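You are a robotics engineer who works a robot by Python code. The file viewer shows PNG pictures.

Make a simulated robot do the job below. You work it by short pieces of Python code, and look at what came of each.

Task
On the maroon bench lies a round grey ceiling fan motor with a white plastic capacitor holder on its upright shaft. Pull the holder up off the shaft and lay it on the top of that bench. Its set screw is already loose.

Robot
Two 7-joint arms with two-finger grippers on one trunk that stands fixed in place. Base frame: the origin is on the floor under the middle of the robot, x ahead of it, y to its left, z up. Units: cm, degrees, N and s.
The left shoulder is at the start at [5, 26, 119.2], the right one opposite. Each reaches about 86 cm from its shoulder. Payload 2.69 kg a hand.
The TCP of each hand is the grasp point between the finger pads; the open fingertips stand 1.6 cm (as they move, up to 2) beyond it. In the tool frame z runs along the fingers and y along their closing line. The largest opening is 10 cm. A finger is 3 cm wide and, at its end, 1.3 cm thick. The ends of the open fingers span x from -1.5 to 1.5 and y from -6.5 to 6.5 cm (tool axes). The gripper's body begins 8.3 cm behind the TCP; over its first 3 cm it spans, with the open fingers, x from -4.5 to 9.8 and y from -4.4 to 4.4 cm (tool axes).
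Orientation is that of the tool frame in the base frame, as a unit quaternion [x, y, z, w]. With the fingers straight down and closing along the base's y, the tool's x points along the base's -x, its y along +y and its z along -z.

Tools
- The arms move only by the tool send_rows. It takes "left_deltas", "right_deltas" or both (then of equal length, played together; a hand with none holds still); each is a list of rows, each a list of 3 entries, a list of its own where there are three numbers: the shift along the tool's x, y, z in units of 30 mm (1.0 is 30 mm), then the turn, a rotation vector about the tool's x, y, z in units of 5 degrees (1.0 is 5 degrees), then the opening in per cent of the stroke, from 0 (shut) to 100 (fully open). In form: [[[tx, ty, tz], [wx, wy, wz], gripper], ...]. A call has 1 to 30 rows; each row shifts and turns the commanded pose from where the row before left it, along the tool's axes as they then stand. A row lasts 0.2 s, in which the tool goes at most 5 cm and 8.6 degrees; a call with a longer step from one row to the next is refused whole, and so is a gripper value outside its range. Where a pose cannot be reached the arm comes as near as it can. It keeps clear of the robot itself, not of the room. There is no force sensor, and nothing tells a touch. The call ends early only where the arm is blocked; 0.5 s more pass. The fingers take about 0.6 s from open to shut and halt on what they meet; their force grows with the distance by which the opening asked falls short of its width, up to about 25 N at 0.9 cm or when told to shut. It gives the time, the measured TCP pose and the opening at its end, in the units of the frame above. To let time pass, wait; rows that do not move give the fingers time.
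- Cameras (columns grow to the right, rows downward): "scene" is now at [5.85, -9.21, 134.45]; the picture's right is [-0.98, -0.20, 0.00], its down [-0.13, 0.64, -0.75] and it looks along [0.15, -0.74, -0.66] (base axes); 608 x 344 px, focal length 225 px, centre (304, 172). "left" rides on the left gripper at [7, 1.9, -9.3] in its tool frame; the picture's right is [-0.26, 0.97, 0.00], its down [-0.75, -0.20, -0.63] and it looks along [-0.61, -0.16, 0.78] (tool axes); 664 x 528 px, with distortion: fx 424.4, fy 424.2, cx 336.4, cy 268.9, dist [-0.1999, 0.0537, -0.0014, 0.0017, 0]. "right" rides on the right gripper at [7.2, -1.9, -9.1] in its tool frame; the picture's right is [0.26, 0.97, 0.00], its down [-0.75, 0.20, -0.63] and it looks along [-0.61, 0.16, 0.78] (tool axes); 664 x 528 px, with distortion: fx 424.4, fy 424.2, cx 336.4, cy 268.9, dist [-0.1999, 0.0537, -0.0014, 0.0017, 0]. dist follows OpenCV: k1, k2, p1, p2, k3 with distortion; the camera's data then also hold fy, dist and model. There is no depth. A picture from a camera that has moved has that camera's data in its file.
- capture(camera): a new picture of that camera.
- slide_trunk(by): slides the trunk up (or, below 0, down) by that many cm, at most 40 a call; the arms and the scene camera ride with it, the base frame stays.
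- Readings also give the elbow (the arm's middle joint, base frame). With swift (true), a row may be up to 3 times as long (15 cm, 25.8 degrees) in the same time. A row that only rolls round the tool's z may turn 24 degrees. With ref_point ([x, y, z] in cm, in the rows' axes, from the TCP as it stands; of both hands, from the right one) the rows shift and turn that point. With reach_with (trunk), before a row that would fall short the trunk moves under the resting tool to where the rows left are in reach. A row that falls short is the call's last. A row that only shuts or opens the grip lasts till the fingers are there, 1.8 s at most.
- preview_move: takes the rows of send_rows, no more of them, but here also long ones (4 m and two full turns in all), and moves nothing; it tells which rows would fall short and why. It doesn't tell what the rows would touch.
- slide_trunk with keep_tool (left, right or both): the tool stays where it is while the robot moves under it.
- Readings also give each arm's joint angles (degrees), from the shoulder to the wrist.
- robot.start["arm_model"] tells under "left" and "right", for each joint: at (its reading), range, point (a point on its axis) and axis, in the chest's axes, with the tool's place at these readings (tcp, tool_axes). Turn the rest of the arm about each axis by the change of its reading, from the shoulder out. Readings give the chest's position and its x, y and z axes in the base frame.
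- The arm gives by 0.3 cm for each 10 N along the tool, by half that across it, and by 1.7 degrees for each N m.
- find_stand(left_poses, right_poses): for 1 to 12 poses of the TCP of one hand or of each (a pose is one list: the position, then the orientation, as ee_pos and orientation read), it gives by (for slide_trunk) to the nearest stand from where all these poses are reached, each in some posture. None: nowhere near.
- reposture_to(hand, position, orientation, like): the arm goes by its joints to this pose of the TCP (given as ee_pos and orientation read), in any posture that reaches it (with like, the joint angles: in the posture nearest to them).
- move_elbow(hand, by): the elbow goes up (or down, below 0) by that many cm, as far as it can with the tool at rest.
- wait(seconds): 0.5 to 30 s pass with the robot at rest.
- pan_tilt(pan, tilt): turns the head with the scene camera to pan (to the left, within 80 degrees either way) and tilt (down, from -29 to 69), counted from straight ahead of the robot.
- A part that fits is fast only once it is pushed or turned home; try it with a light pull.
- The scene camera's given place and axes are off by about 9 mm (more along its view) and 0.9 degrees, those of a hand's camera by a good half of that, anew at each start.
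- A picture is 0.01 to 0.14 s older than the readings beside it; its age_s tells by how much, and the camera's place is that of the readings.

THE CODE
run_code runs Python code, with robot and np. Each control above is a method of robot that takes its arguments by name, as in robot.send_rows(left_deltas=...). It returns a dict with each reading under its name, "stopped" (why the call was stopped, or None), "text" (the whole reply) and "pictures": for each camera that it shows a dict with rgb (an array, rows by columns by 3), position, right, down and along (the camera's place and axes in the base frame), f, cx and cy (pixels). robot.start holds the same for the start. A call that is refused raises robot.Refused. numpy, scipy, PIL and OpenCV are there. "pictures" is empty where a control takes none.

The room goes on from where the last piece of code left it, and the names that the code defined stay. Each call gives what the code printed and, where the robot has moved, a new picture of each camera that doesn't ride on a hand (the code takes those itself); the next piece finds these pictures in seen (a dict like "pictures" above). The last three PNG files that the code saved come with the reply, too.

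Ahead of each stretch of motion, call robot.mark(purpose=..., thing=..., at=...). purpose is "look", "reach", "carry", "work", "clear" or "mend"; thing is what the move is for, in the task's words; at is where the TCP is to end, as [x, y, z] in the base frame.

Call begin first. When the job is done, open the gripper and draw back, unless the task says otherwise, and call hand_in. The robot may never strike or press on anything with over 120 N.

Request:
begin()

```text
The code runs in /workdir/runs/start0.
time: 0.0
left_ee_pos: [37.46, -3.35, 114.65]
left_orientation: [0.001, 1.0, 0.001, -0.001]
left_gripper_width: 9.98
left_joint angles: [108.1, 7.4, -81.5, 95.7, -70.9, 98.5, -88.9]
left_elbow: [36.25, 28.49, 129.89]
right_ee_pos: [24.73, -37.08, 119.26]
right_orientation: [0.0, 1.0, 0.0, 0.0]
right_gripper_width: 9.99
right_joint angles: [24.5, 105.2, 15.4, 131.2, -51.0, 108.6, -133.4]
right_elbow: [2.83, -57.45, 128.27]
trunk travel left (down, up): [-25.0, 7.3]
chest position: [-0.02, -0.02, 119.18]
chest axes: [[1.0, -0.0002, 0.0], [0.0002, 1.0, 0.0], [0.0, 0.0, 1.0]]
head pan, tilt: [-78.6, 41.0]
at 0 s; pictures: scene
```

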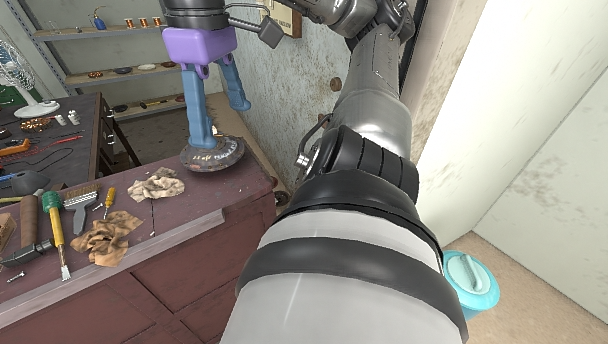

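```python
from PIL import Image
import json
print({k:(v if k not in('pictures','arm_model','text') else None) for k,v in robot.start.items()})
print(robot.start['arm_model'])
def save(p,name,scale=1,crop=None):
    im=Image.fromarray(p['rgb'])
    if crop: im=im.crop(crop)
    if scale!=1: im=im.resize((int(im.width*scale),int(im.height*scale)),Image.LANCZOS)
    im.save(name)
P={}
for c in ['scene','left','right']:
    r=robot.capture(camera=c)
    p=r['pictures'][c]; P[c]=p
    print(c,{k:v for k,v in p.items() if k!='rgb'})
save(P['scene'],'s.png',2.5);save(P['left'],'l.png',1.5);save(P['right'],'r.png',1.5)
```

```text
{'stopped': None, 'text': None, 'time': 0.0, 'left_ee_pos': [37.46, -3.35, 114.65], 'left_orientation': [0.001, 1.0, 0.001, -0.001], 'left_gripper_width': 9.98, 'left_joint angles': [108.1, 7.4, -81.5, 95.7, -70.9, 98.5, -88.9], 'left_elbow': [36.25, 28.49, 129.89], 'right_ee_pos': [24.73, -37.08, 119.26], 'right_orientation': [0.0, 1.0, 0.0, 0.0], 'right_gripper_width': 9.99, 'right_joint angles': [24.5, 105.2, 15.4, 131.2, -51.0, 108.6, -133.4], 'right_elbow': [2.83, -57.45, 128.27], 'trunk travel left (down, up)': [-25.0, 7.3], 'chest position': [-0.02, -0.02, 119.18], 'chest axes': [[1.0, -0.0002, 0.0], [0.0002, 1.0, 0.0], [0.0, 0.0, 1.0]], 'head pan, tilt': [-78.6, 41.0], 'pictures': None, 'arm_model': None}
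{'left': {'at': [108.06, 7.37, -81.49, 95.73, -70.88, 98.53, -88.85], 'range': [[-66.0, 170.0], [-23.0, 147.0], [-147.0, 147.0], [2.0, 144.0], [-164.0, 164.0], [-115.0, 115.0], [-172.0, 172.0]], 'point': [[5.0, 19.14, 0.0], [5.0, 26.0, 0.0], [14.33, 27.27, 3.04], [36.26, 28.27, 10.51], [37.95, 18.21, 12.67], [37.52, -3.31, 15.9], [37.52, -3.31, 10.4]], 'axis': [[0.0, -1.0, 0.0], [-0.31, 0.0, 0.9507], [-0.9429, -0.1283, -0.3074], [0.3246, -0.1468, -0.9344], [0.0197, 0.9887, -0.1485], [0.9998, -0.02, -0.0001], [0.0001, 0.0001, 1.0]], 'slides': [False, False, False, False, False, False, False], 'tcp': [37.52, -3.31, -4.6], 'tool_axes': [[-1.0, 0.0, 0.0001], [0.0, 1.0, -0.0001], [-0.0001, -0.0001, -1.0]]}, 'right': {'at': [24.45, 105.19, 15.42, 131.21, -51.01, 108.59, -133.44], 'range': [[-66.0, 170.0], [-23.0, 147.0], [-147.0, 147.0], [2.0, 144.0], [-164.0, 164.0], [-115.0, 115.0], [-172.0, 172.0]], 'point': [[5.0, -19.14, 0.0], [5.0, -26.0, 0.0], [3.93, -35.55, 2.36], [2.96, -57.71, 9.14], [10.49, -52.02, 13.59], [24.67, -37.05, 20.53], [24.67, -37.05, 15.03]], 'axis': [[0.0, -1.0, 0.0], [-0.9103, 0.0, -0.414], [-0.1085, -0.9651, 0.2385], [-0.6272, 0.2526, 0.7368], [0.6517, 0.6882, 0.3188], [-0.7261, 0.6876, 0.0002], [-0.0001, 0.0002, -1.0]], 'slides': [False, False, False, False, False, False, False], 'tcp': [24.67, -37.04, 0.03], 'tool_axes': [[-1.0, 0.0, 0.0001], [0.0, 1.0, 0.0002], [-0.0001, 0.0002, -1.0]]}}
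scene {'position': array([  5.85,  -9.21, 134.45]), 'right': array([-0.9805, -0.1967,  0.    ]), 'down': array([-0.129 ,  0.6434, -0.7546]), 'along': array([ 0.1484, -0.7399, -0.6562]), 'f': 224.8, 'cx': 304.0, 'cy': 172.0, 'age_s': 0.043}
left {'position': array([ 30.42,  -1.37, 123.77]), 'right': array([ 2.581e-01,  9.661e-01, -5.000e-04]), 'down': array([ 0.75  , -0.2   ,  0.6304]), 'along': array([ 0.609 , -0.1631, -0.7762]), 'f': 424.4, 'cx': 336.4, 'cy': 268.9, 'fy': 424.2, 'dist': array([-0.1999,  0.0537, -0.0014,  0.0017,  0.    ]), 'model': 'radial', 'age_s': 0.044}
right {'position': array([ 17.49, -39.04, 128.35]), 'right': array([-2.571e-01,  9.664e-01,  6.000e-04]), 'down': array([0.7507, 0.1994, 0.63  ]), 'along': array([ 0.6087,  0.1624, -0.7767]), 'f': 424.4, 'cx': 336.4, 'cy': 268.9, 'fy': 424.2, 'dist': array([-0.1999,  0.0537, -0.0014,  0.0017,  0.    ]), 'model': 'radial', 'age_s': 0.033}
at 0 s; pictures: s.png, l.png, r.png
```

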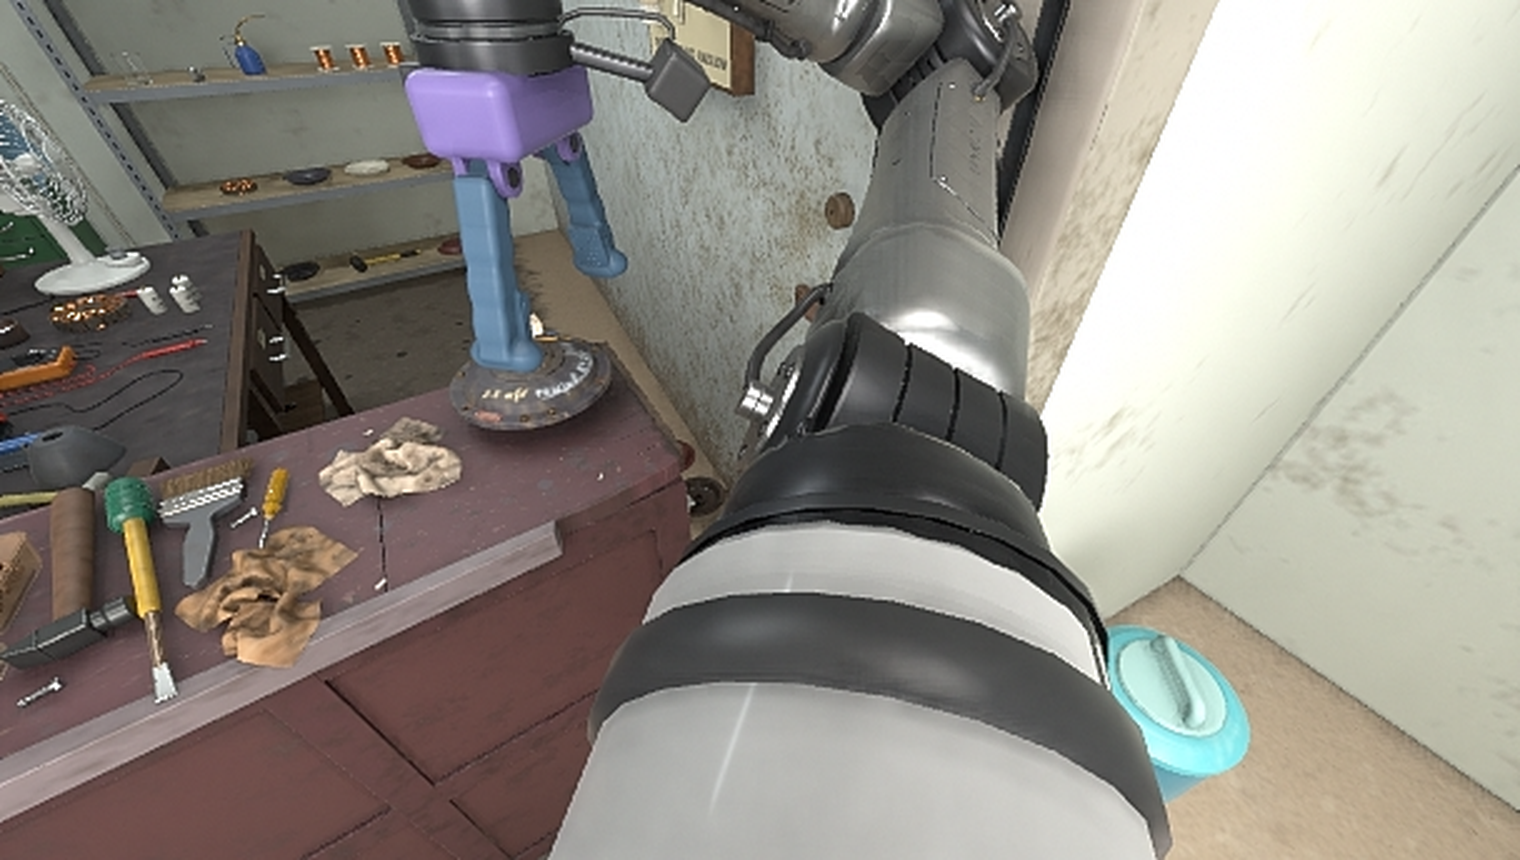

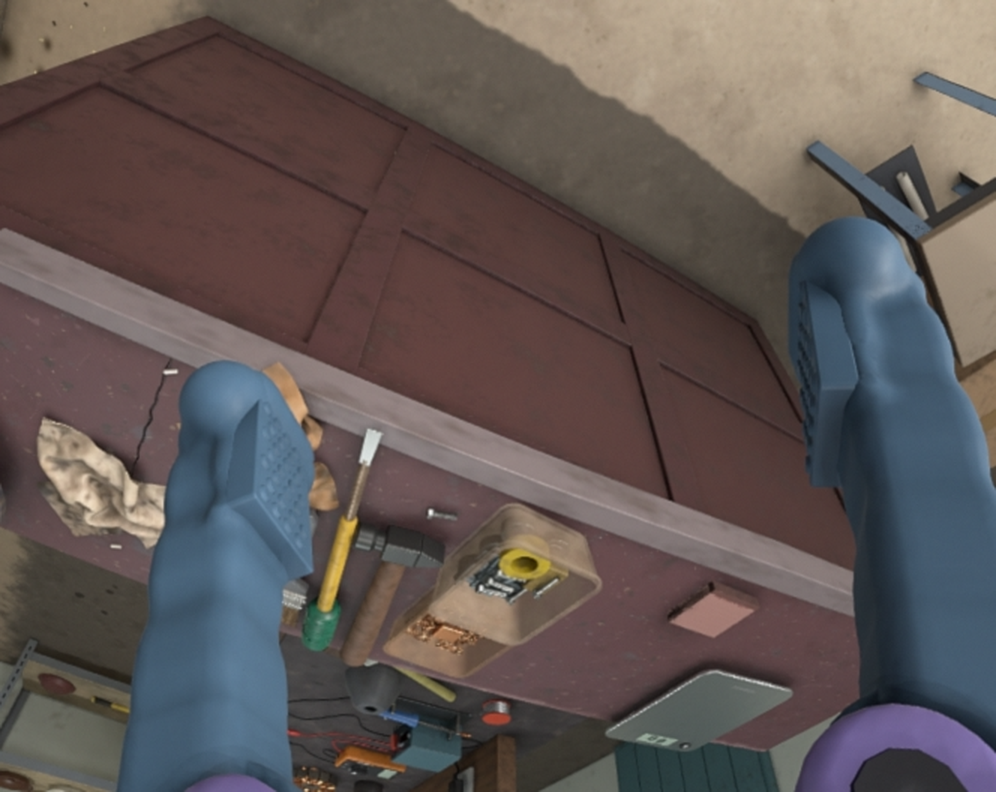

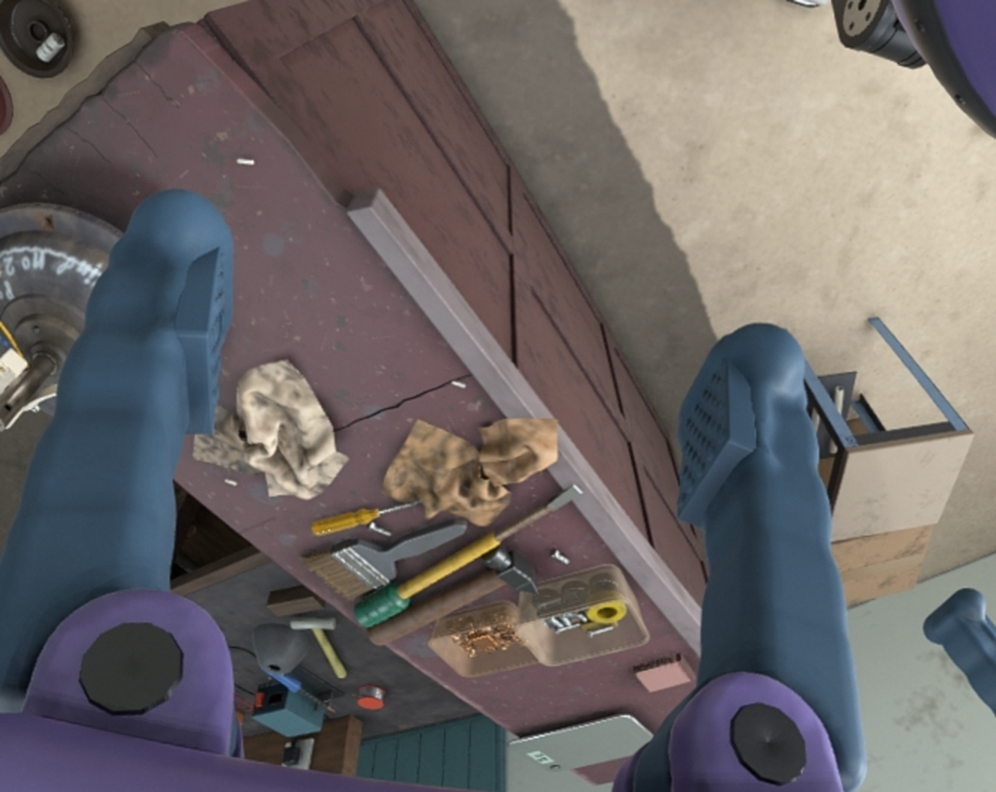

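```python
import cv2
from scipy.spatial.transform import Rotation as R
def ray(p,u,v):
    if 'dist' in p:
        K=np.array([[p['f'],0,p['cx']],[0,p['fy'],p['cy']],[0,0,1]])
        x,y=cv2.undistortPointsIter(np.array([[[u,v]]],float),K,np.array(p['dist']),None,None,(3,100,1e-9))[0,0]
    else:
        x,y=(u-p['cx'])/p['f'],(v-p['cy'])/p['f']
    d=np.array(p['along'])+x*np.array(p['right'])+y*np.array(p['down'])
    return np.array(p['position'],float),d/np.linalg.norm(d)
def proj(p,X):
    X=np.atleast_2d(np.array(X,float))-p['position']
    c=np.stack([X@p['right'],X@p['down'],X@p['along']],1)
    x,y=c[:,0]/c[:,2],c[:,1]/c[:,2]
    if 'dist' in p:
        k1,k2,p1,p2,k3=p['dist'];r2=x*x+y*y;s=1+k1*r2+k2*r2*r2
        x,y=x*s+2*p1*x*y+p2*(r2+2*x*x),y*s+p1*(r2+2*y*y)+2*p2*x*y
    return np.stack([p['cx']+p['f']*x,p['cy']+p.get('fy',p['f'])*y],1)
def tri(obs):
    A=np.zeros((3,3));b=np.zeros(3);rs=[]
    for p,u,v in obs:
        o,d=ray(p,u,v);M=np.eye(3)-np.outer(d,d);A+=M;b+=M@o;rs.append((o,M))
    X=np.linalg.solve(A,b)
    return X.round(2),[round(float(np.linalg.norm(M@(X-o))),2) for o,M in rs]
def onz(p,u,v,z):
    o,d=ray(p,u,v);return (o+d*(z-o[2])/d[2]).round(2)
S,L,Rr=P['scene'],P['left'],P['right']
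print(tri([(S,380/2.5,583/2.5),(Rr,458/1.5,383/1.5),(L,170/1.5,371/1.5)]))
print(tri([(S,165/2.5,697/2.5),(Rr,578/1.5,488/1.5),(L,374/1.5,431/1.5)]))
print(tri([(S,601/2.5,476/2.5),(Rr,245/1.5,161/1.5)]))
print(tri([(S,368/2.5,432/2.5),(Rr,231/1.5,482/1.5),(L,116/1.5,546/1.5)]))
print(tri([(S,40/2.5,692/2.5),(Rr,560/1.5,556/1.5),(L,441/1.5,514/1.5)]))
save(S,'s.png',8,(160,100,280,200));save(Rr,'r.png',5,(0,110,150,320))
```

```text
(array([ 50.6 , -34.33,  84.87]), [0.24, 0.16, 0.28])
(array([ 60.21, -20.24,  85.36]), [0.11, 0.38, 0.35])
(array([ 35.28, -53.75,  83.81]), [0.13, 0.13])
(array([ 68.37, -54.29,  85.35]), [0.34, 0.06, 0.4])
(array([ 71.44, -18.39,  85.14]), [0.11, 0.42, 0.32])
at 0 s; pictures: s.png, r.png
```

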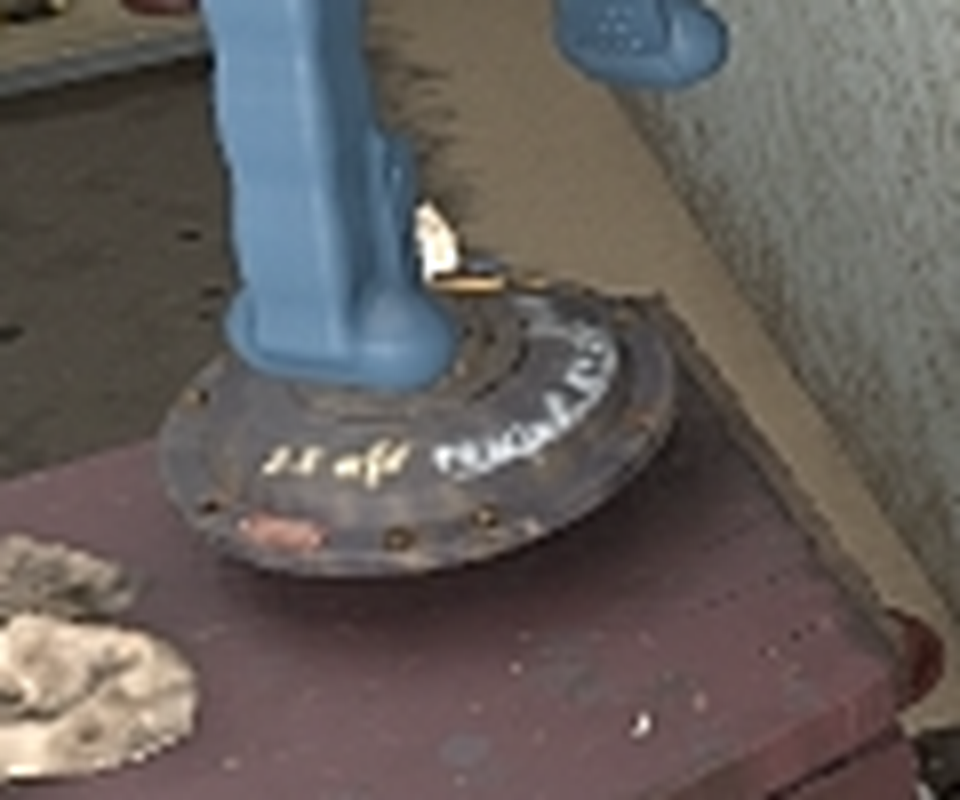

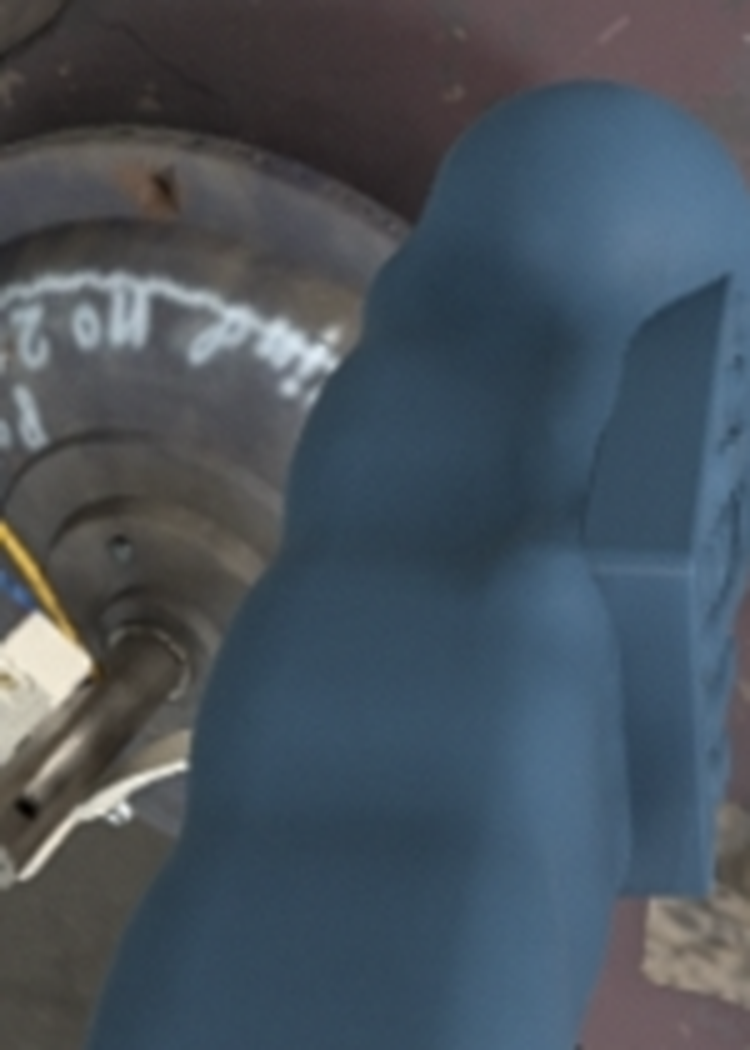

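```python
for z in [88,90,92,94,96]:
    print(z,onz(Rr,29,242,z),onz(S,212.5,146,z))
print('shaft top?',[onz(Rr,5,271,z) for z in (98,100,102,104)])
print('bench corners',[onz(S,u/2.5,v/2.5,84.5) for u,v in [(683,462),(607,345),(450,392),(165,470),(560,520),(0,790)]])
print('rag',[onz(S,u/2.5,v/2.5,85) for u,v in [(320,480),(460,470),(430,425),(345,503),(355,555),(295,665),(180,610)]])
print('rim',[onz(S,160+u/8,100+v/8,90) for u,v in [(160,450),(380,578),(675,370),(600,510)]])
print(tri([(S,160+645/8,100+418/8),(Rr,160/5,110+190/5)]))
```

```text
88 [ 55.12 -70.57  88.  ] [ 51.77 -69.16  88.  ]
90 [ 53.25 -69.01  90.  ] [ 49.79 -66.58  90.  ]
92 [ 51.39 -67.44  92.  ] [ 47.81 -64.    92.  ]
94 [ 49.52 -65.88  94.  ] [ 45.84 -61.41  94.  ]
96 [ 47.66 -64.32  96.  ] [ 43.86 -58.83  96.  ]
shaft top? [array([ 50.67, -66.71,  98.  ]), array([ 48.49, -64.89, 100.  ]), array([ 46.3 , -63.06, 102.  ]), array([ 44.11, -61.24, 104.  ])]
bench corners [array([ 25.52, -57.53,  84.5 ]), array([ 45.92, -81.42,  84.5 ]), array([ 63.46, -64.92,  84.5 ]), array([ 88.69, -43.4 ,  84.5 ]), array([ 36.49, -45.65,  84.5 ]), array([ 66.85, -11.92,  84.5 ])]
rag [array([ 67.69, -45.35,  85.  ]), array([ 52.01, -50.25,  85.  ]), array([ 61.07, -57.19,  85.  ]), array([ 61.95, -42.72,  85.  ]), array([ 55.44, -36.52,  85.  ]), array([ 51.94, -24.89,  85.  ]), array([ 67.48, -27.43,  85.  ])]
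rim [array([ 57.3 , -59.05,  90.  ]), array([ 44.35, -53.5 ,  90.  ]), array([ 38.87, -68.61,  90.  ]), array([ 37.96, -58.94,  90.  ])]
(array([ 40.71, -67.67,  87.97]), [0.43, 0.43])
at 0 s; pictures: none, as the robot has not moved
```

```python
from scipy.spatial.transform import Slerp
st={'r':robot.start}
def pose(r=None):
    r=r or st['r'];return np.array(r['right_ee_pos'],float),R.from_quat(r['right_orientation'])
def down(yaw,pitch=0):
    # fingers down; camera side towards the robot; pitch>0 tilts the fingers forward
    return R.from_euler('z',yaw,degrees=True)*R.from_euler('y',-pitch,degrees=True)*R.from_quat([0,1,0,0])
def rows_from(ps,Rs,gs,p0,R0):
    rows=[]
    for p,Rn,g in zip(ps,Rs,gs):
        t=R0.inv().apply(p-p0)/3;w=(R0.inv()*Rn).as_rotvec(degrees=True)/5
        rows.append([[float(x) for x in t],[float(x) for x in w],float(g)]);p0,R0=p,Rn
    return rows
def line(p1,R1,g0,g1=None,n=None,v=3.0,w=6.0,start=None):
    p0,R0=start or pose();p1=np.array(p1,float);g1=g0 if g1 is None else g1
    ang=np.degrees((R0.inv()*R1).magnitude())
    n=n or max(2,int(np.ceil(max(np.linalg.norm(p1-p0)/v,ang/w)*1.3)))
    t=np.arange(1,n+1)/n;s=0.5*t+0.5*(3*t*t-2*t**3)
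    sl=Slerp([0,1],R.concatenate([R0,R1]))
    return rows_from([p0+(p1-p0)*x for x in s],[sl(min(x,1)) for x in s],[g0+(g1-g0)*x for x in t],p0,R0)
def go(rows,**k):
    r=robot.send_rows(right_deltas=rows,**k);st['r']=r
    print({k:r[k] for k in r if k.startswith('right') or k in('stopped','time','chest position')});return r
def cap(c):
    return robot.capture(camera=c)['pictures'][c]
tg=[41,-58,116]
rows=line(tg,down(-42),100)
print(len(rows),robot.preview_move(right_deltas=rows)['text'])
```

```text
12 every row is in reach
at 0 s; pictures: scene
```

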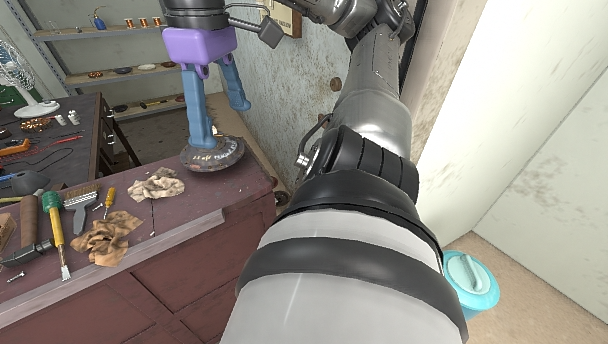

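```python
W=[onz(S,u/2.5,v/2.5,0) for u,v in [(560,232),(620,320),(700,430),(1180,577),(1110,612)]]
print(W)
```

```text
[array([ 192.81, -318.03,    0.  ]), array([ 116.34, -225.18,    0.  ]), array([  57.7 , -156.51,    0.  ]), array([ -91.51, -122.4 ,    0.  ]), array([ -69.4 , -106.85,    0.  ])]
at 0 s; pictures: none, as the robot has not moved
```

```python
robot.mark(purpose="reach",thing="white plastic capacitor holder",at=tg)
r=go(rows)
S1=cap('scene');R1=cap('right');L1=cap('left')
save(R1,'r.png',2);save(S1,'s.png',8,(160,90,280,200))
```

```text
{'stopped': None, 'time': 2.9, 'right_ee_pos': [40.98, -58.0, 115.99], 'right_orientation': [0.359, 0.934, 0.0, -0.002], 'right_gripper_width': 9.99, 'right_joint angles': [-8.0, 117.4, 8.3, 83.6, -62.9, 92.6, -139.9], 'right_elbow': [9.16, -55.0, 134.03], "right joints allow a turn about the tool's z of": [330.0, -30.0], 'chest position': [-0.0, -0.02, 119.22]}
at 3 s; pictures: scene, r.png, s.png
```

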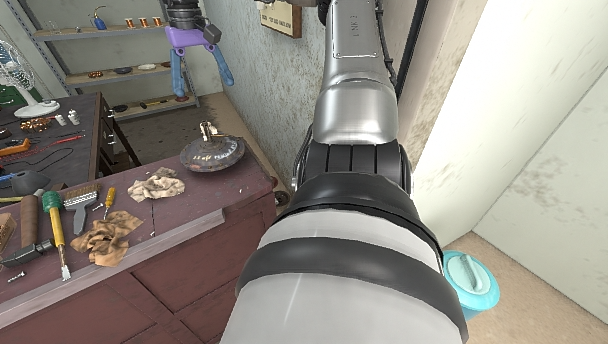

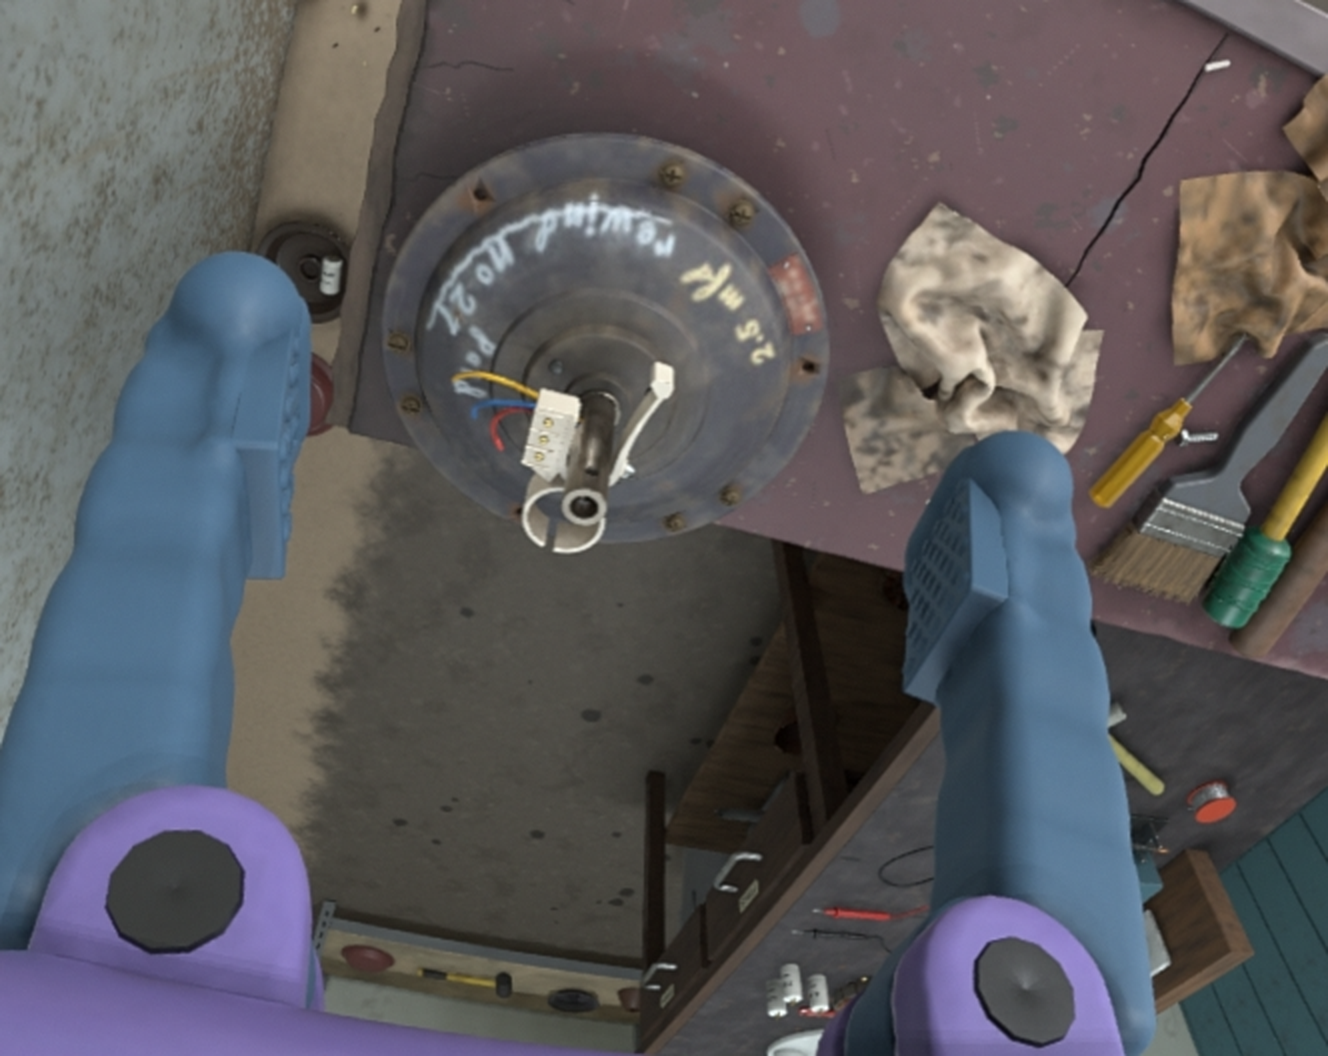

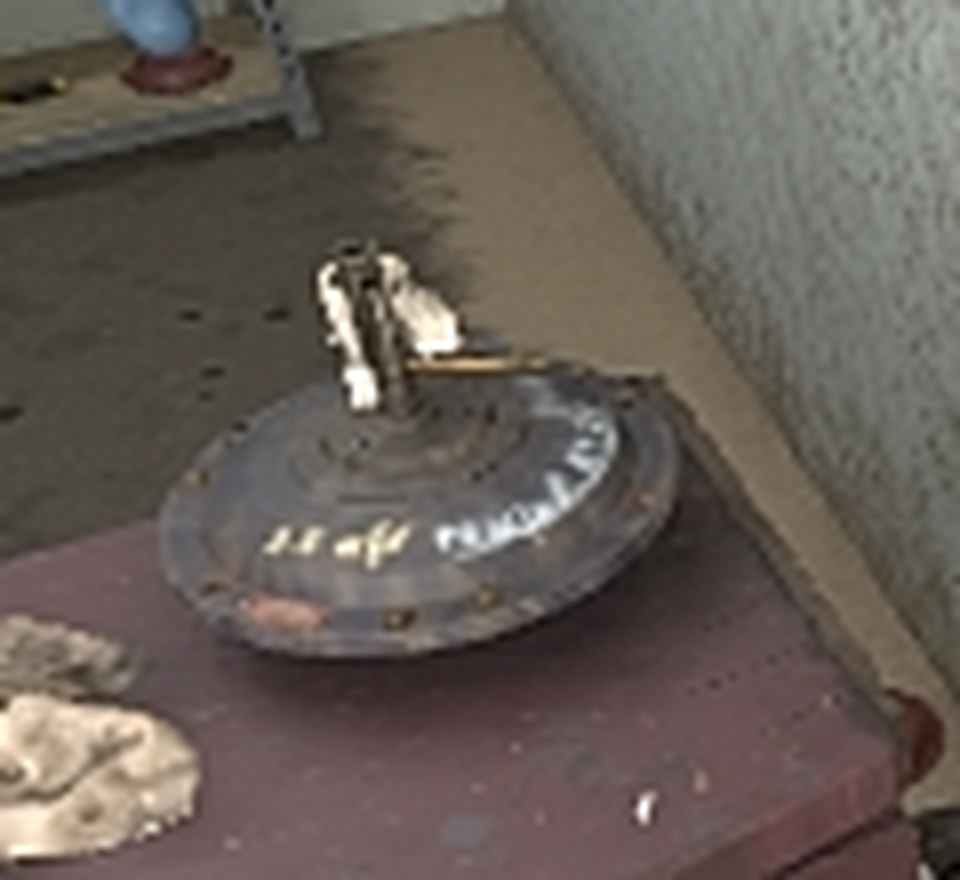

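```python
def stack(c,n=6):
    ps=[cap(c) for _ in range(n)];p=dict(ps[0]);p['rgb']=np.mean([q['rgb'].astype(float) for q in ps],0).round().astype(np.uint8);return p
save(R1,'r.png',9,(220,165,350,285))
print({k:v for k,v in R1.items() if k!='rgb'})
print('hole',tri([(Rr,160/5,110+190/5),(R1,481/2,193/2)]))
print('shaftbase',tri([(Rr,145/5,110+665/5),(R1,600/2,410/2)]))
print('smallhole',tri([(Rr,121/5,110+547/5),(R1,556/2,367/2)]))
print('screw',tri([(Rr,120/5,110+813/5),(R1,627/2,470/2)]))
print('butt',tri([(Rr,458/1.5,383/1.5),(R1,1217/2,66/2)]))
print('top',tri([(S1,160+355/8,90+262/8),(R1,585/2,506/2)]))
```

```text
{'position': array([ 34.26, -54.59, 125.07]), 'right': array([4.558e-01, 8.900e-01, 4.000e-04]), 'down': array([ 0.6942, -0.3558,  0.6257]), 'along': array([ 0.557 , -0.2849, -0.7801]), 'f': 424.4, 'cx': 336.4, 'cy': 268.9, 'fy': 424.2, 'dist': array([-0.1999,  0.0537, -0.0014,  0.0017,  0.    ]), 'model': 'radial', 'age_s': 0.03}
hole (array([ 39.39, -65.73,  90.9 ]), [0.15, 0.15])
shaftbase (array([ 48.39, -64.99,  95.28]), [0.12, 0.12])
smallhole (array([ 46.45, -66.04,  93.89]), [0.14, 0.14])
screw (array([ 49.87, -64.3 ,  98.18]), [0.22, 0.22])
butt (array([ 49.05, -34.67,  86.43]), [0.18, 0.18])
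top (array([ 49.87, -66.33,  99.14]), [0.01, 0.01])
at 3 s; pictures: r.png
```

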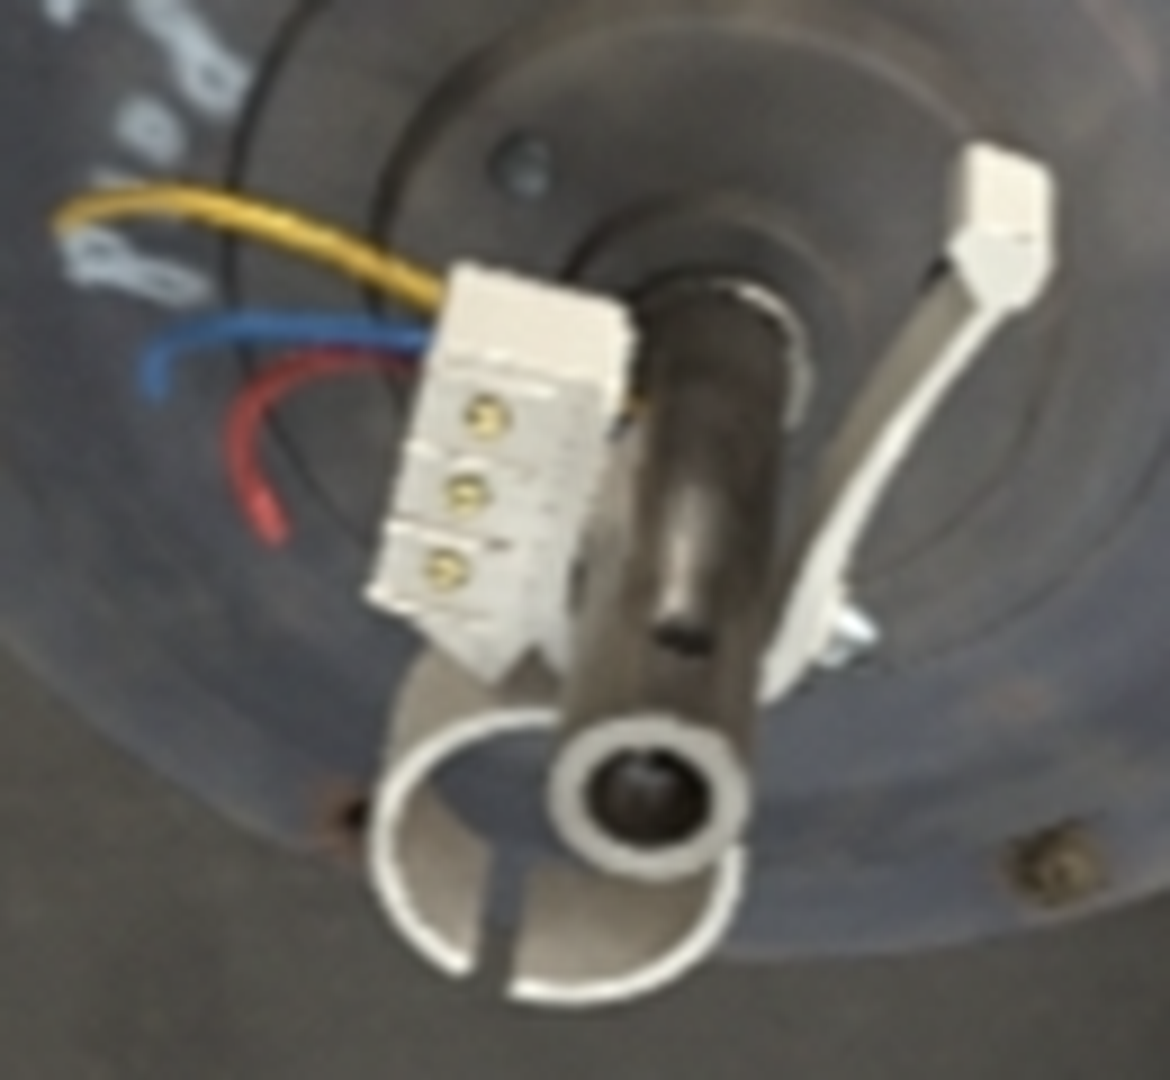

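```python
def warp(p,z,x0,x1,y0,y1,s=20):
    xs=np.arange(x0,x1,1/s);ys=np.arange(y1,y0,-1/s)
    X,Y=np.meshgrid(xs,ys);pts=np.stack([X.ravel(),Y.ravel(),np.full(X.size,z)],1)
    uv=proj(p,pts).astype(np.float32).reshape(*X.shape,2)
    return cv2.remap(p['rgb'],uv[...,0],uv[...,1],cv2.INTER_CUBIC)
a=warp(Rr,85,20,80,-85,-20,12);b=warp(R1,85,20,80,-85,-20,12);c=warp(S1,85,20,80,-85,-20,12);d=warp(L,85,20,80,-85,-20,12)
Image.fromarray(np.vstack([np.hstack([a,b]),np.hstack([c,d])])).save('w.png')
save(L1,'l.png',1.5)
```

```text
at 3 s; pictures: w.png, l.png
```

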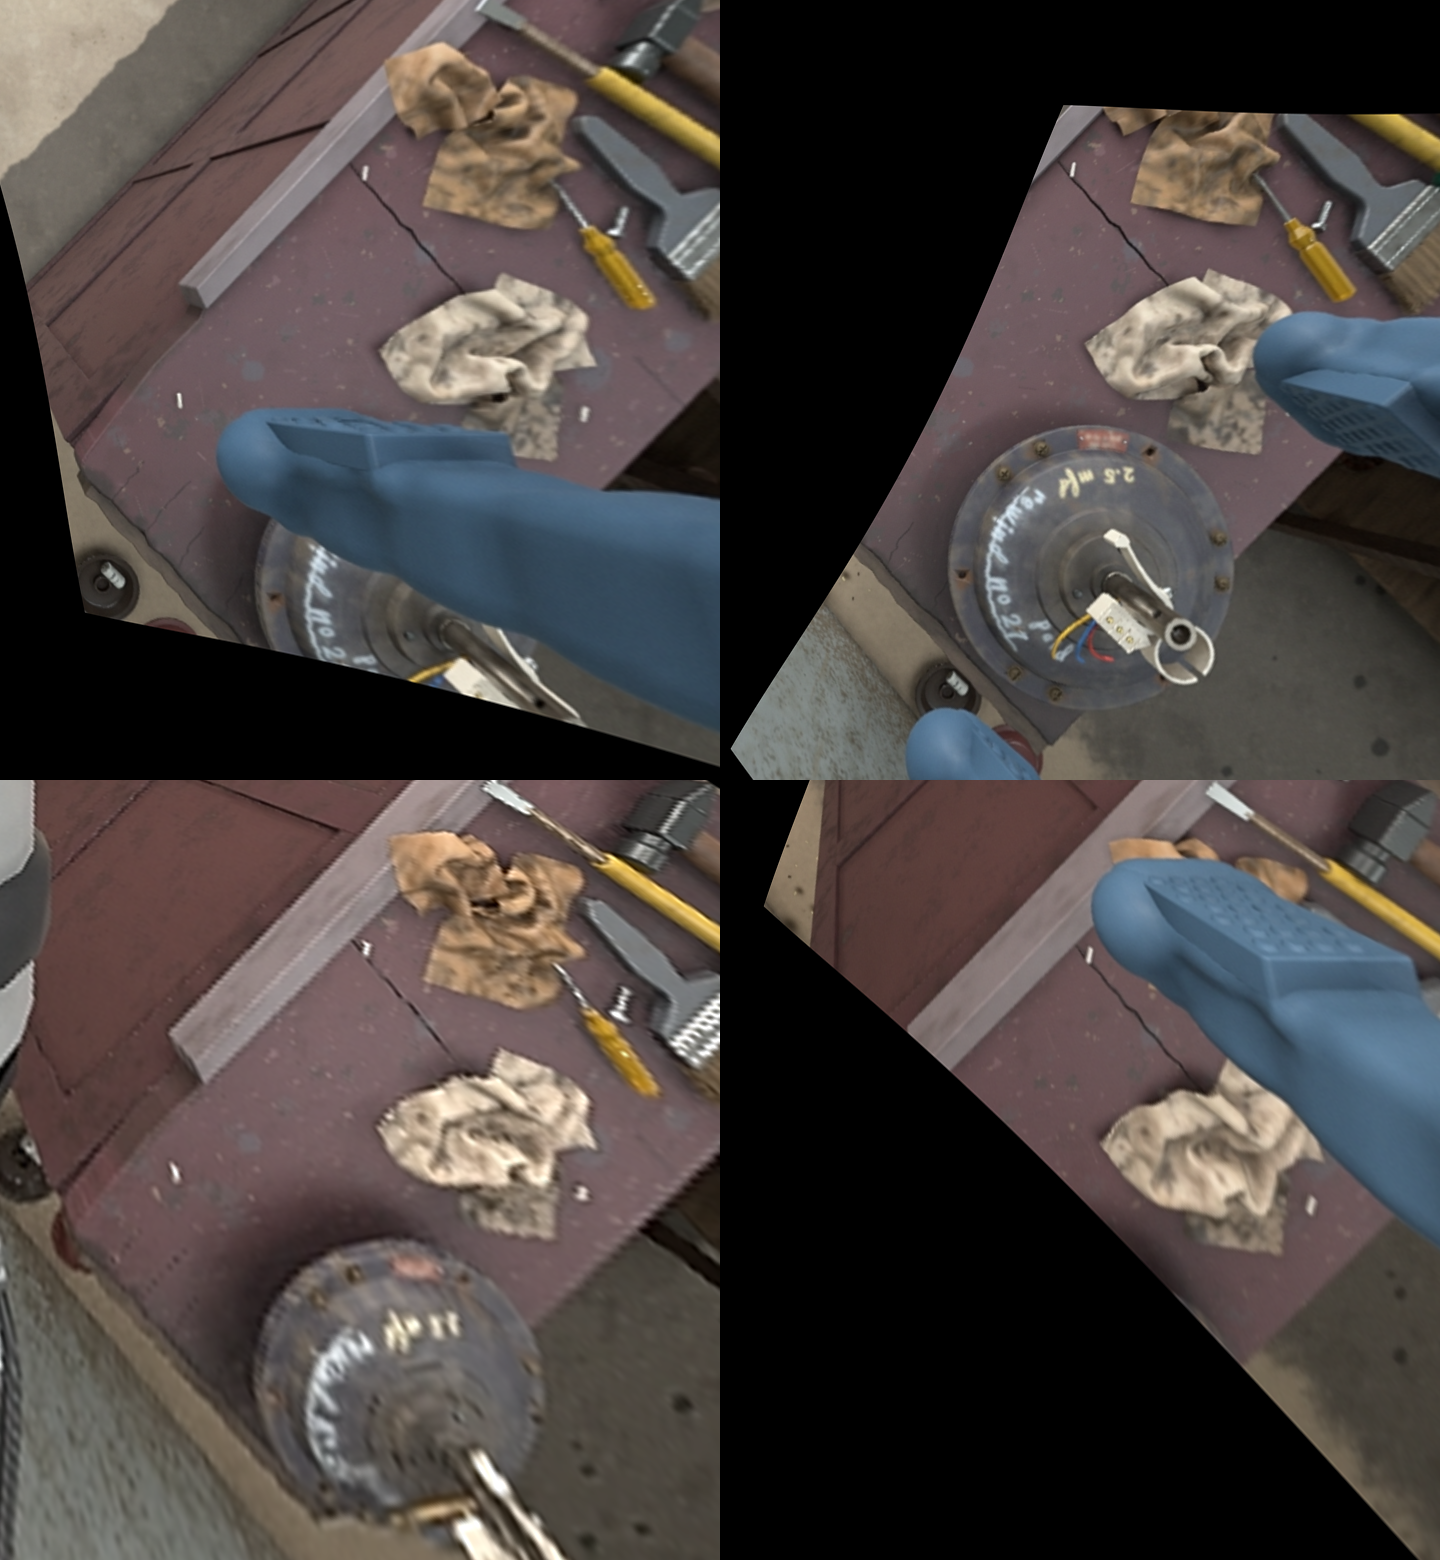

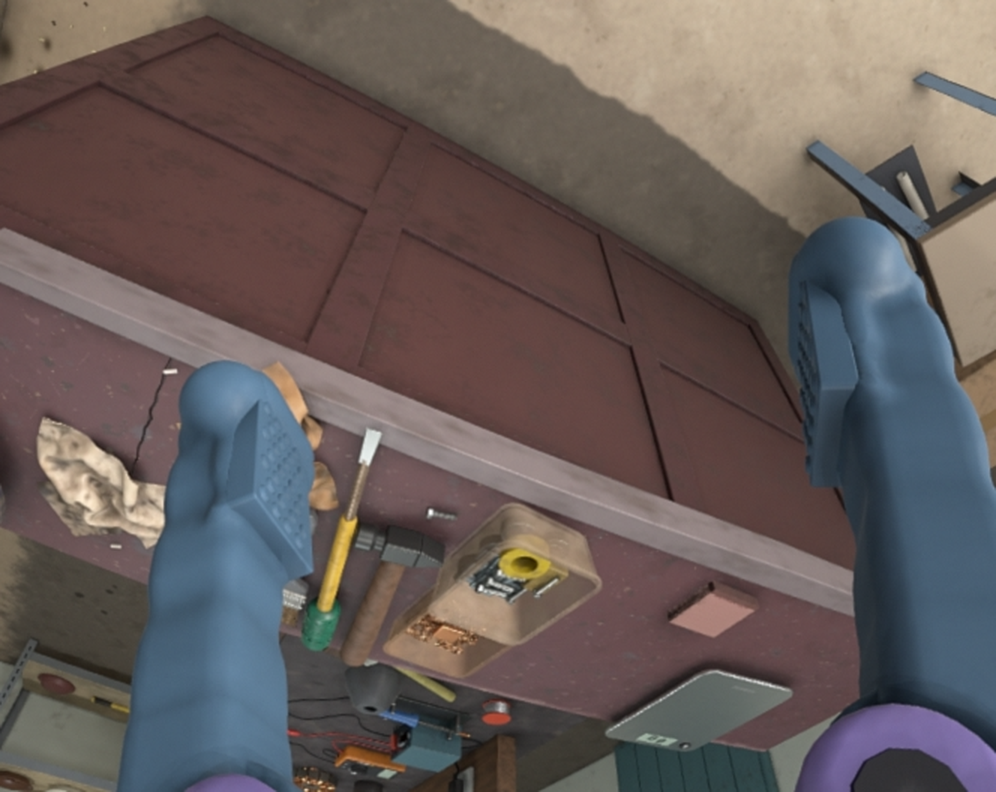

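```python
from scipy.optimize import least_squares
views={'R0':Rr,'R1':R1,'S':S1,'L':L}
def gray(im,s=1.0):
    g=cv2.cvtColor(im,cv2.COLOR_RGB2GRAY).astype(np.float32)
    return cv2.GaussianBlur(g,(0,0),s)-cv2.GaussianBlur(g,(0,0),8)
Wp={'R0':a,'R1':b,'S':c,'L':d}
G={k:gray(v,1.2) for k,v in Wp.items()}
def w2X(u,v,z=85): return np.array([20+u/12,-20-v/12,z])
cands=[(365,174),(405,222),(432,255),(255,368),(180,400),(330,330),(375,265),(350,290),(428,207),(385,352),(500,277),(585,413),(230,345),(140,455),(595,366),(555,455),(300,385),(545,225),(620,220),(420,245),(390,150),(290,300),(185,560),(150,430)]
obs=[];kinds={}
for i,(u,v) in enumerate(cands):
    h=20;T=G['R0'][v-h:v+h+1,u-h:u+h+1];o=[('R0',proj(Rr,w2X(u,v))[0])];s=''
    for k in ['R1','S','L']:
        m=20;A=G[k][v-h-m:v+h+m+1,u-h-m:u+h+m+1]
        if (Wp[k][v-h:v+h,u-h:u+h].sum(2)==0).any(): continue
        M=cv2.matchTemplate(A,T,cv2.TM_CCOEFF_NORMED);_,mx,_,(x,y)=cv2.minMaxLoc(M)
        if mx<0.68 or min(x,y)==0 or max(x,y)==2*m: continue
        dx=0.5*(M[y,x-1]-M[y,x+1])/(M[y,x-1]-2*M[y,x]+M[y,x+1]);dy=0.5*(M[y-1,x]-M[y+1,x])/(M[y-1,x]-2*M[y,x]+M[y+1,x])
        o.append((k,proj(views[k],w2X(u+x+dx-m,v+y+dy-m))[0]));s+=f' {k} {mx:.2f} ({x+dx-m:.1f},{y+dy-m:.1f})'
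    print(i,(u,v),s)
    if len(o)>1: obs.append((i,o))
```

```text
0 (365, 174)  R1 0.94 (-12.4,-3.9) S 0.92 (1.6,-3.8) L 0.91 (4.6,1.9)
1 (405, 222)  R1 0.99 (-11.8,-3.2) S 0.92 (1.1,-5.1) L 0.93 (5.3,1.7)
2 (432, 255)  R1 0.99 (-11.9,-3.2) S 0.91 (2.2,-3.2) L 0.98 (6.3,3.6)
3 (255, 368)  S 0.92 (-3.2,-8.3)
4 (180, 400)  S 0.89 (-4.2,-7.0)
5 (330, 330)  R1 0.96 (-11.3,-3.7) S 0.85 (-2.6,-6.6) L 0.92 (2.6,4.8)
6 (375, 265)  R1 0.93 (-11.6,-3.1) S 0.71 (-0.7,-5.2) L 0.90 (4.0,2.5)
7 (350, 290)  R1 0.89 (-11.2,-3.5) S 0.73 (-1.3,-6.6) L 0.85 (2.6,4.0)
8 (428, 207)  R1 0.95 (-12.3,-3.7) S 0.94 (1.0,-3.9)
9 (385, 352)  R1 0.95 (-13.1,-4.9) S 0.85 (-2.4,-3.9) L 0.85 (2.0,9.8)
10 (500, 277) 
11 (585, 413)  S 0.93 (-2.2,-0.3) L 0.96 (6.7,11.4)
12 (230, 345)  S 0.84 (-3.0,-8.4)
13 (140, 455) 
14 (595, 366)  S 0.93 (-0.1,0.4) L 0.85 (8.6,13.1)
15 (555, 455)  R1 0.96 (-14.7,-6.2) S 0.93 (-2.7,-2.3) L 0.94 (5.7,13.0)
16 (300, 385)  R1 0.72 (-11.0,-3.8)
17 (545, 225)  R1 0.90 (-15.6,-5.4) S 0.91 (2.7,0.3)
18 (620, 220)  R1 0.92 (-16.5,-7.2) S 0.83 (0.9,2.4)
19 (420, 245)  R1 0.99 (-11.9,-3.1) S 0.91 (3.2,-2.3) L 0.98 (4.8,2.3)
20 (390, 150)  R1 0.95 (-13.3,-4.3) S 0.89 (3.4,-3.8)
21 (290, 300)  S 0.87 (-1.6,-7.5)
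22 (185, 560)  R1 0.96 (-10.2,-4.0) S 0.90 (-5.3,-10.8)
23 (150, 430)  S 0.89 (-4.8,-9.3)
at 3 s; pictures: none, as the robot has not moved
```

```python
def adj(p,x):
    q=dict(p);B=np.stack([p['right'],p['down'],p['along']],1).astype(float)
    u,_,vt=np.linalg.svd(B);B=u@vt
    q['position']=np.array(p['position'])+B@x[:3]
    B2=B@R.from_rotvec(x[3:],degrees=True).as_matrix()
    q['right'],q['down'],q['along']=B2.T;return q
camof=lambda k:{'R':0,'S':1,'L':2}[k[0]]
flat={1,2,3,5,6,7,12,16,19,20,21,22,23}
tracks=[(i in flat,o) for i,o in obs if i not in(17,18)]
A=np.array
extra=[[('R0',A([160/5,110+190/5])),('R1',A([481/2,193/2])),('S',A([160+645/8,90+500/8]))],
 [('R0',A([121/5,110+547/5])),('R1',A([220+521/9,165+164/9]))],
 [('R0',A([120/5,110+813/5])),('R1',A([220+850/9,165+638/9]))],
 [('R1',A([672/2,174/2])),('S',A([160+487/8,90+598/8]))],
 [('R1',A([741/2,213/2])),('S',A([160+400/8,90+619/8]))],
 [('R1',A([808/2,366/2])),('S',A([160+211/8,90+587/8]))],
 [('R0',A([50/1.5,48/1.5])),('R1',A([331/2,276/2]))],
]
tracks+=[(False,o) for o in extra]
def BA(tracks):
    X0=np.array([tri([(views[k],*uv) for k,uv in o])[0] for f,o in tracks])
    def res(x):
        c=x[:18].reshape(3,6);zb=x[18];X=x[19:].reshape(-1,3)
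        V={k:adj(p,c[camof(k)]) for k,p in views.items()}
        out=[c[0,:3]/0.3,c[0,3:]/0.3,c[2,:3]/0.3,c[2,3:]/0.3,c[1,:3]/A([.5,.5,.8]),c[1,3:]/0.55]
        for (f,o),Xi in zip(tracks,X):
            for k,uv in o: out.append((proj(V[k],Xi)[0]-uv)/0.5)
            if f: out.append([(Xi[2]-zb)/0.03])
        return np.concatenate(out)
    s=least_squares(res,np.r_[np.zeros(18),85,X0.ravel()],loss='soft_l1')
    C=np.linalg.inv(s.jac.T@s.jac);sd=np.sqrt(np.diag(C))
    print('cams',s.x[:18].reshape(3,6).round(2),'bench',s.x[18].round(2),sd[18].round(2),'rms',np.sqrt(np.mean(s.fun**2)).round(2))
    return s.x[:18].reshape(3,6),s.x[18],s.x[19:].reshape(-1,3),sd[19:].reshape(-1,3)
cc,zb,X,sd=BA(tracks)
print(X[-len(extra):].round(2),sd[-len(extra):].round(2))
V={k:adj(p,cc[camof(k)]) for k,p in views.items()}
print('top',tri([(V['S'],160+355/8,90+262/8),(V['R1'],220+648/9,165+795/9)]))
print('shaftbase',tri([(V['R0'],145/5,110+665/5),(V['R1'],220+715/9,165+365/9)]))
print('shaft hole',tri([(V['R0'],27/5,110+806/5),(V['R1'],220+685/9,165+636/9)]))
print('block corner',tri([(V['R0'],38/5,110+612/5),(V['R1'],220+458/9,165+265/9)]),tri([(V['R0'],96/5,110+662/5),(V['R1'],220+630/9,165+305/9)]))
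print('block screw',tri([(V['R0'],6/5,110+684/5),(V['R1'],220+485/9,165+418/9)]))
print('arm tip',tri([(V['S'],160+361/8,90+388/8),(V['R1'],220+1003/9,165+220/9)]))
```

```text
cams [[ 0.79  0.53 -0.14  0.11  0.09  0.33]
 [-0.39  0.02 -0.1   0.49 -0.05 -0.76]
 [-0.25 -0.17  0.33  0.21  0.18 -0.07]] bench 85.68 0.39 rms 0.51
[[  40.14  -65.62   89.81]
 [  47.47  -65.98   92.92]
 [  51.2   -64.27   97.26]
 [  43.3   -58.22   89.62]
 [  46.16  -56.39   89.51]
 [  54.26  -56.64   89.52]
 [  52.04 -122.65    0.84]] [[0.25 0.16 0.42]
 [0.31 0.19 0.42]
 [0.34 0.21 0.41]
 [0.28 0.16 0.46]
 [0.31 0.17 0.46]
 [0.38 0.2  0.48]
 [0.64 1.21 2.27]]
top (array([ 50.31, -65.71,  99.68]), [0.09, 0.09])
shaftbase (array([ 49.61, -65.01,  94.23]), [0.04, 0.04])
shaft hole (array([ 49.26, -64.67,  99.48]), [0.01, 0.01])
block corner (array([ 46.69, -65.66,  96.46]), [0.01, 0.01]) (array([ 47.75, -64.56,  96.42]), [0.02, 0.02])
block screw (array([ 47.4 , -65.61,  98.02]), [0.01, 0.01])
arm tip (array([ 48.26, -61.25,  96.84]), [0.06, 0.06])
at 3 s; pictures: none, as the robot has not moved
```

```python
from PIL import ImageDraw
def gridwarp(p,z,x0,x1,y0,y1,s):
    im=Image.fromarray(warp(p,z,x0,x1,y0,y1,s));d=ImageDraw.Draw(im)
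    for x in range(int(np.ceil(x0)),int(x1)+1):
        d.line([((x-x0)*s,0),((x-x0)*s,12)],fill=(0,255,0));d.text(((x-x0)*s+2,12),str(x),fill=(0,255,0))
        for y in range(int(np.ceil(y0)),int(y1)+1):
            d.ellipse([(x-x0)*s-1,(y1-y)*s-1,(x-x0)*s+1,(y1-y)*s+1],fill=(0,255,0))
    for y in range(int(np.ceil(y0)),int(y1)+1): d.text((2,(y1-y)*s),str(y),fill=(0,255,0))
    return im
gridwarp(V['R1'],98,43,56,-71,-59,70).save('w.png')
im=Image.new('RGB',(1440,1200))
im.paste(Image.fromarray(R1['rgb']).crop((60,110,180,310)).resize((720,1200),Image.LANCZOS),(0,0))
im.paste(Image.fromarray(R1['rgb']).crop((435,190,555,390)).resize((720,1200),Image.LANCZOS),(720,0))
im.point(lambda v:min(255,v*1.6)).save('f.png')
save(S1,'s.png',20,(192,114,232,150))
```

```text
at 3 s; pictures: w.png, f.png, s.png
```

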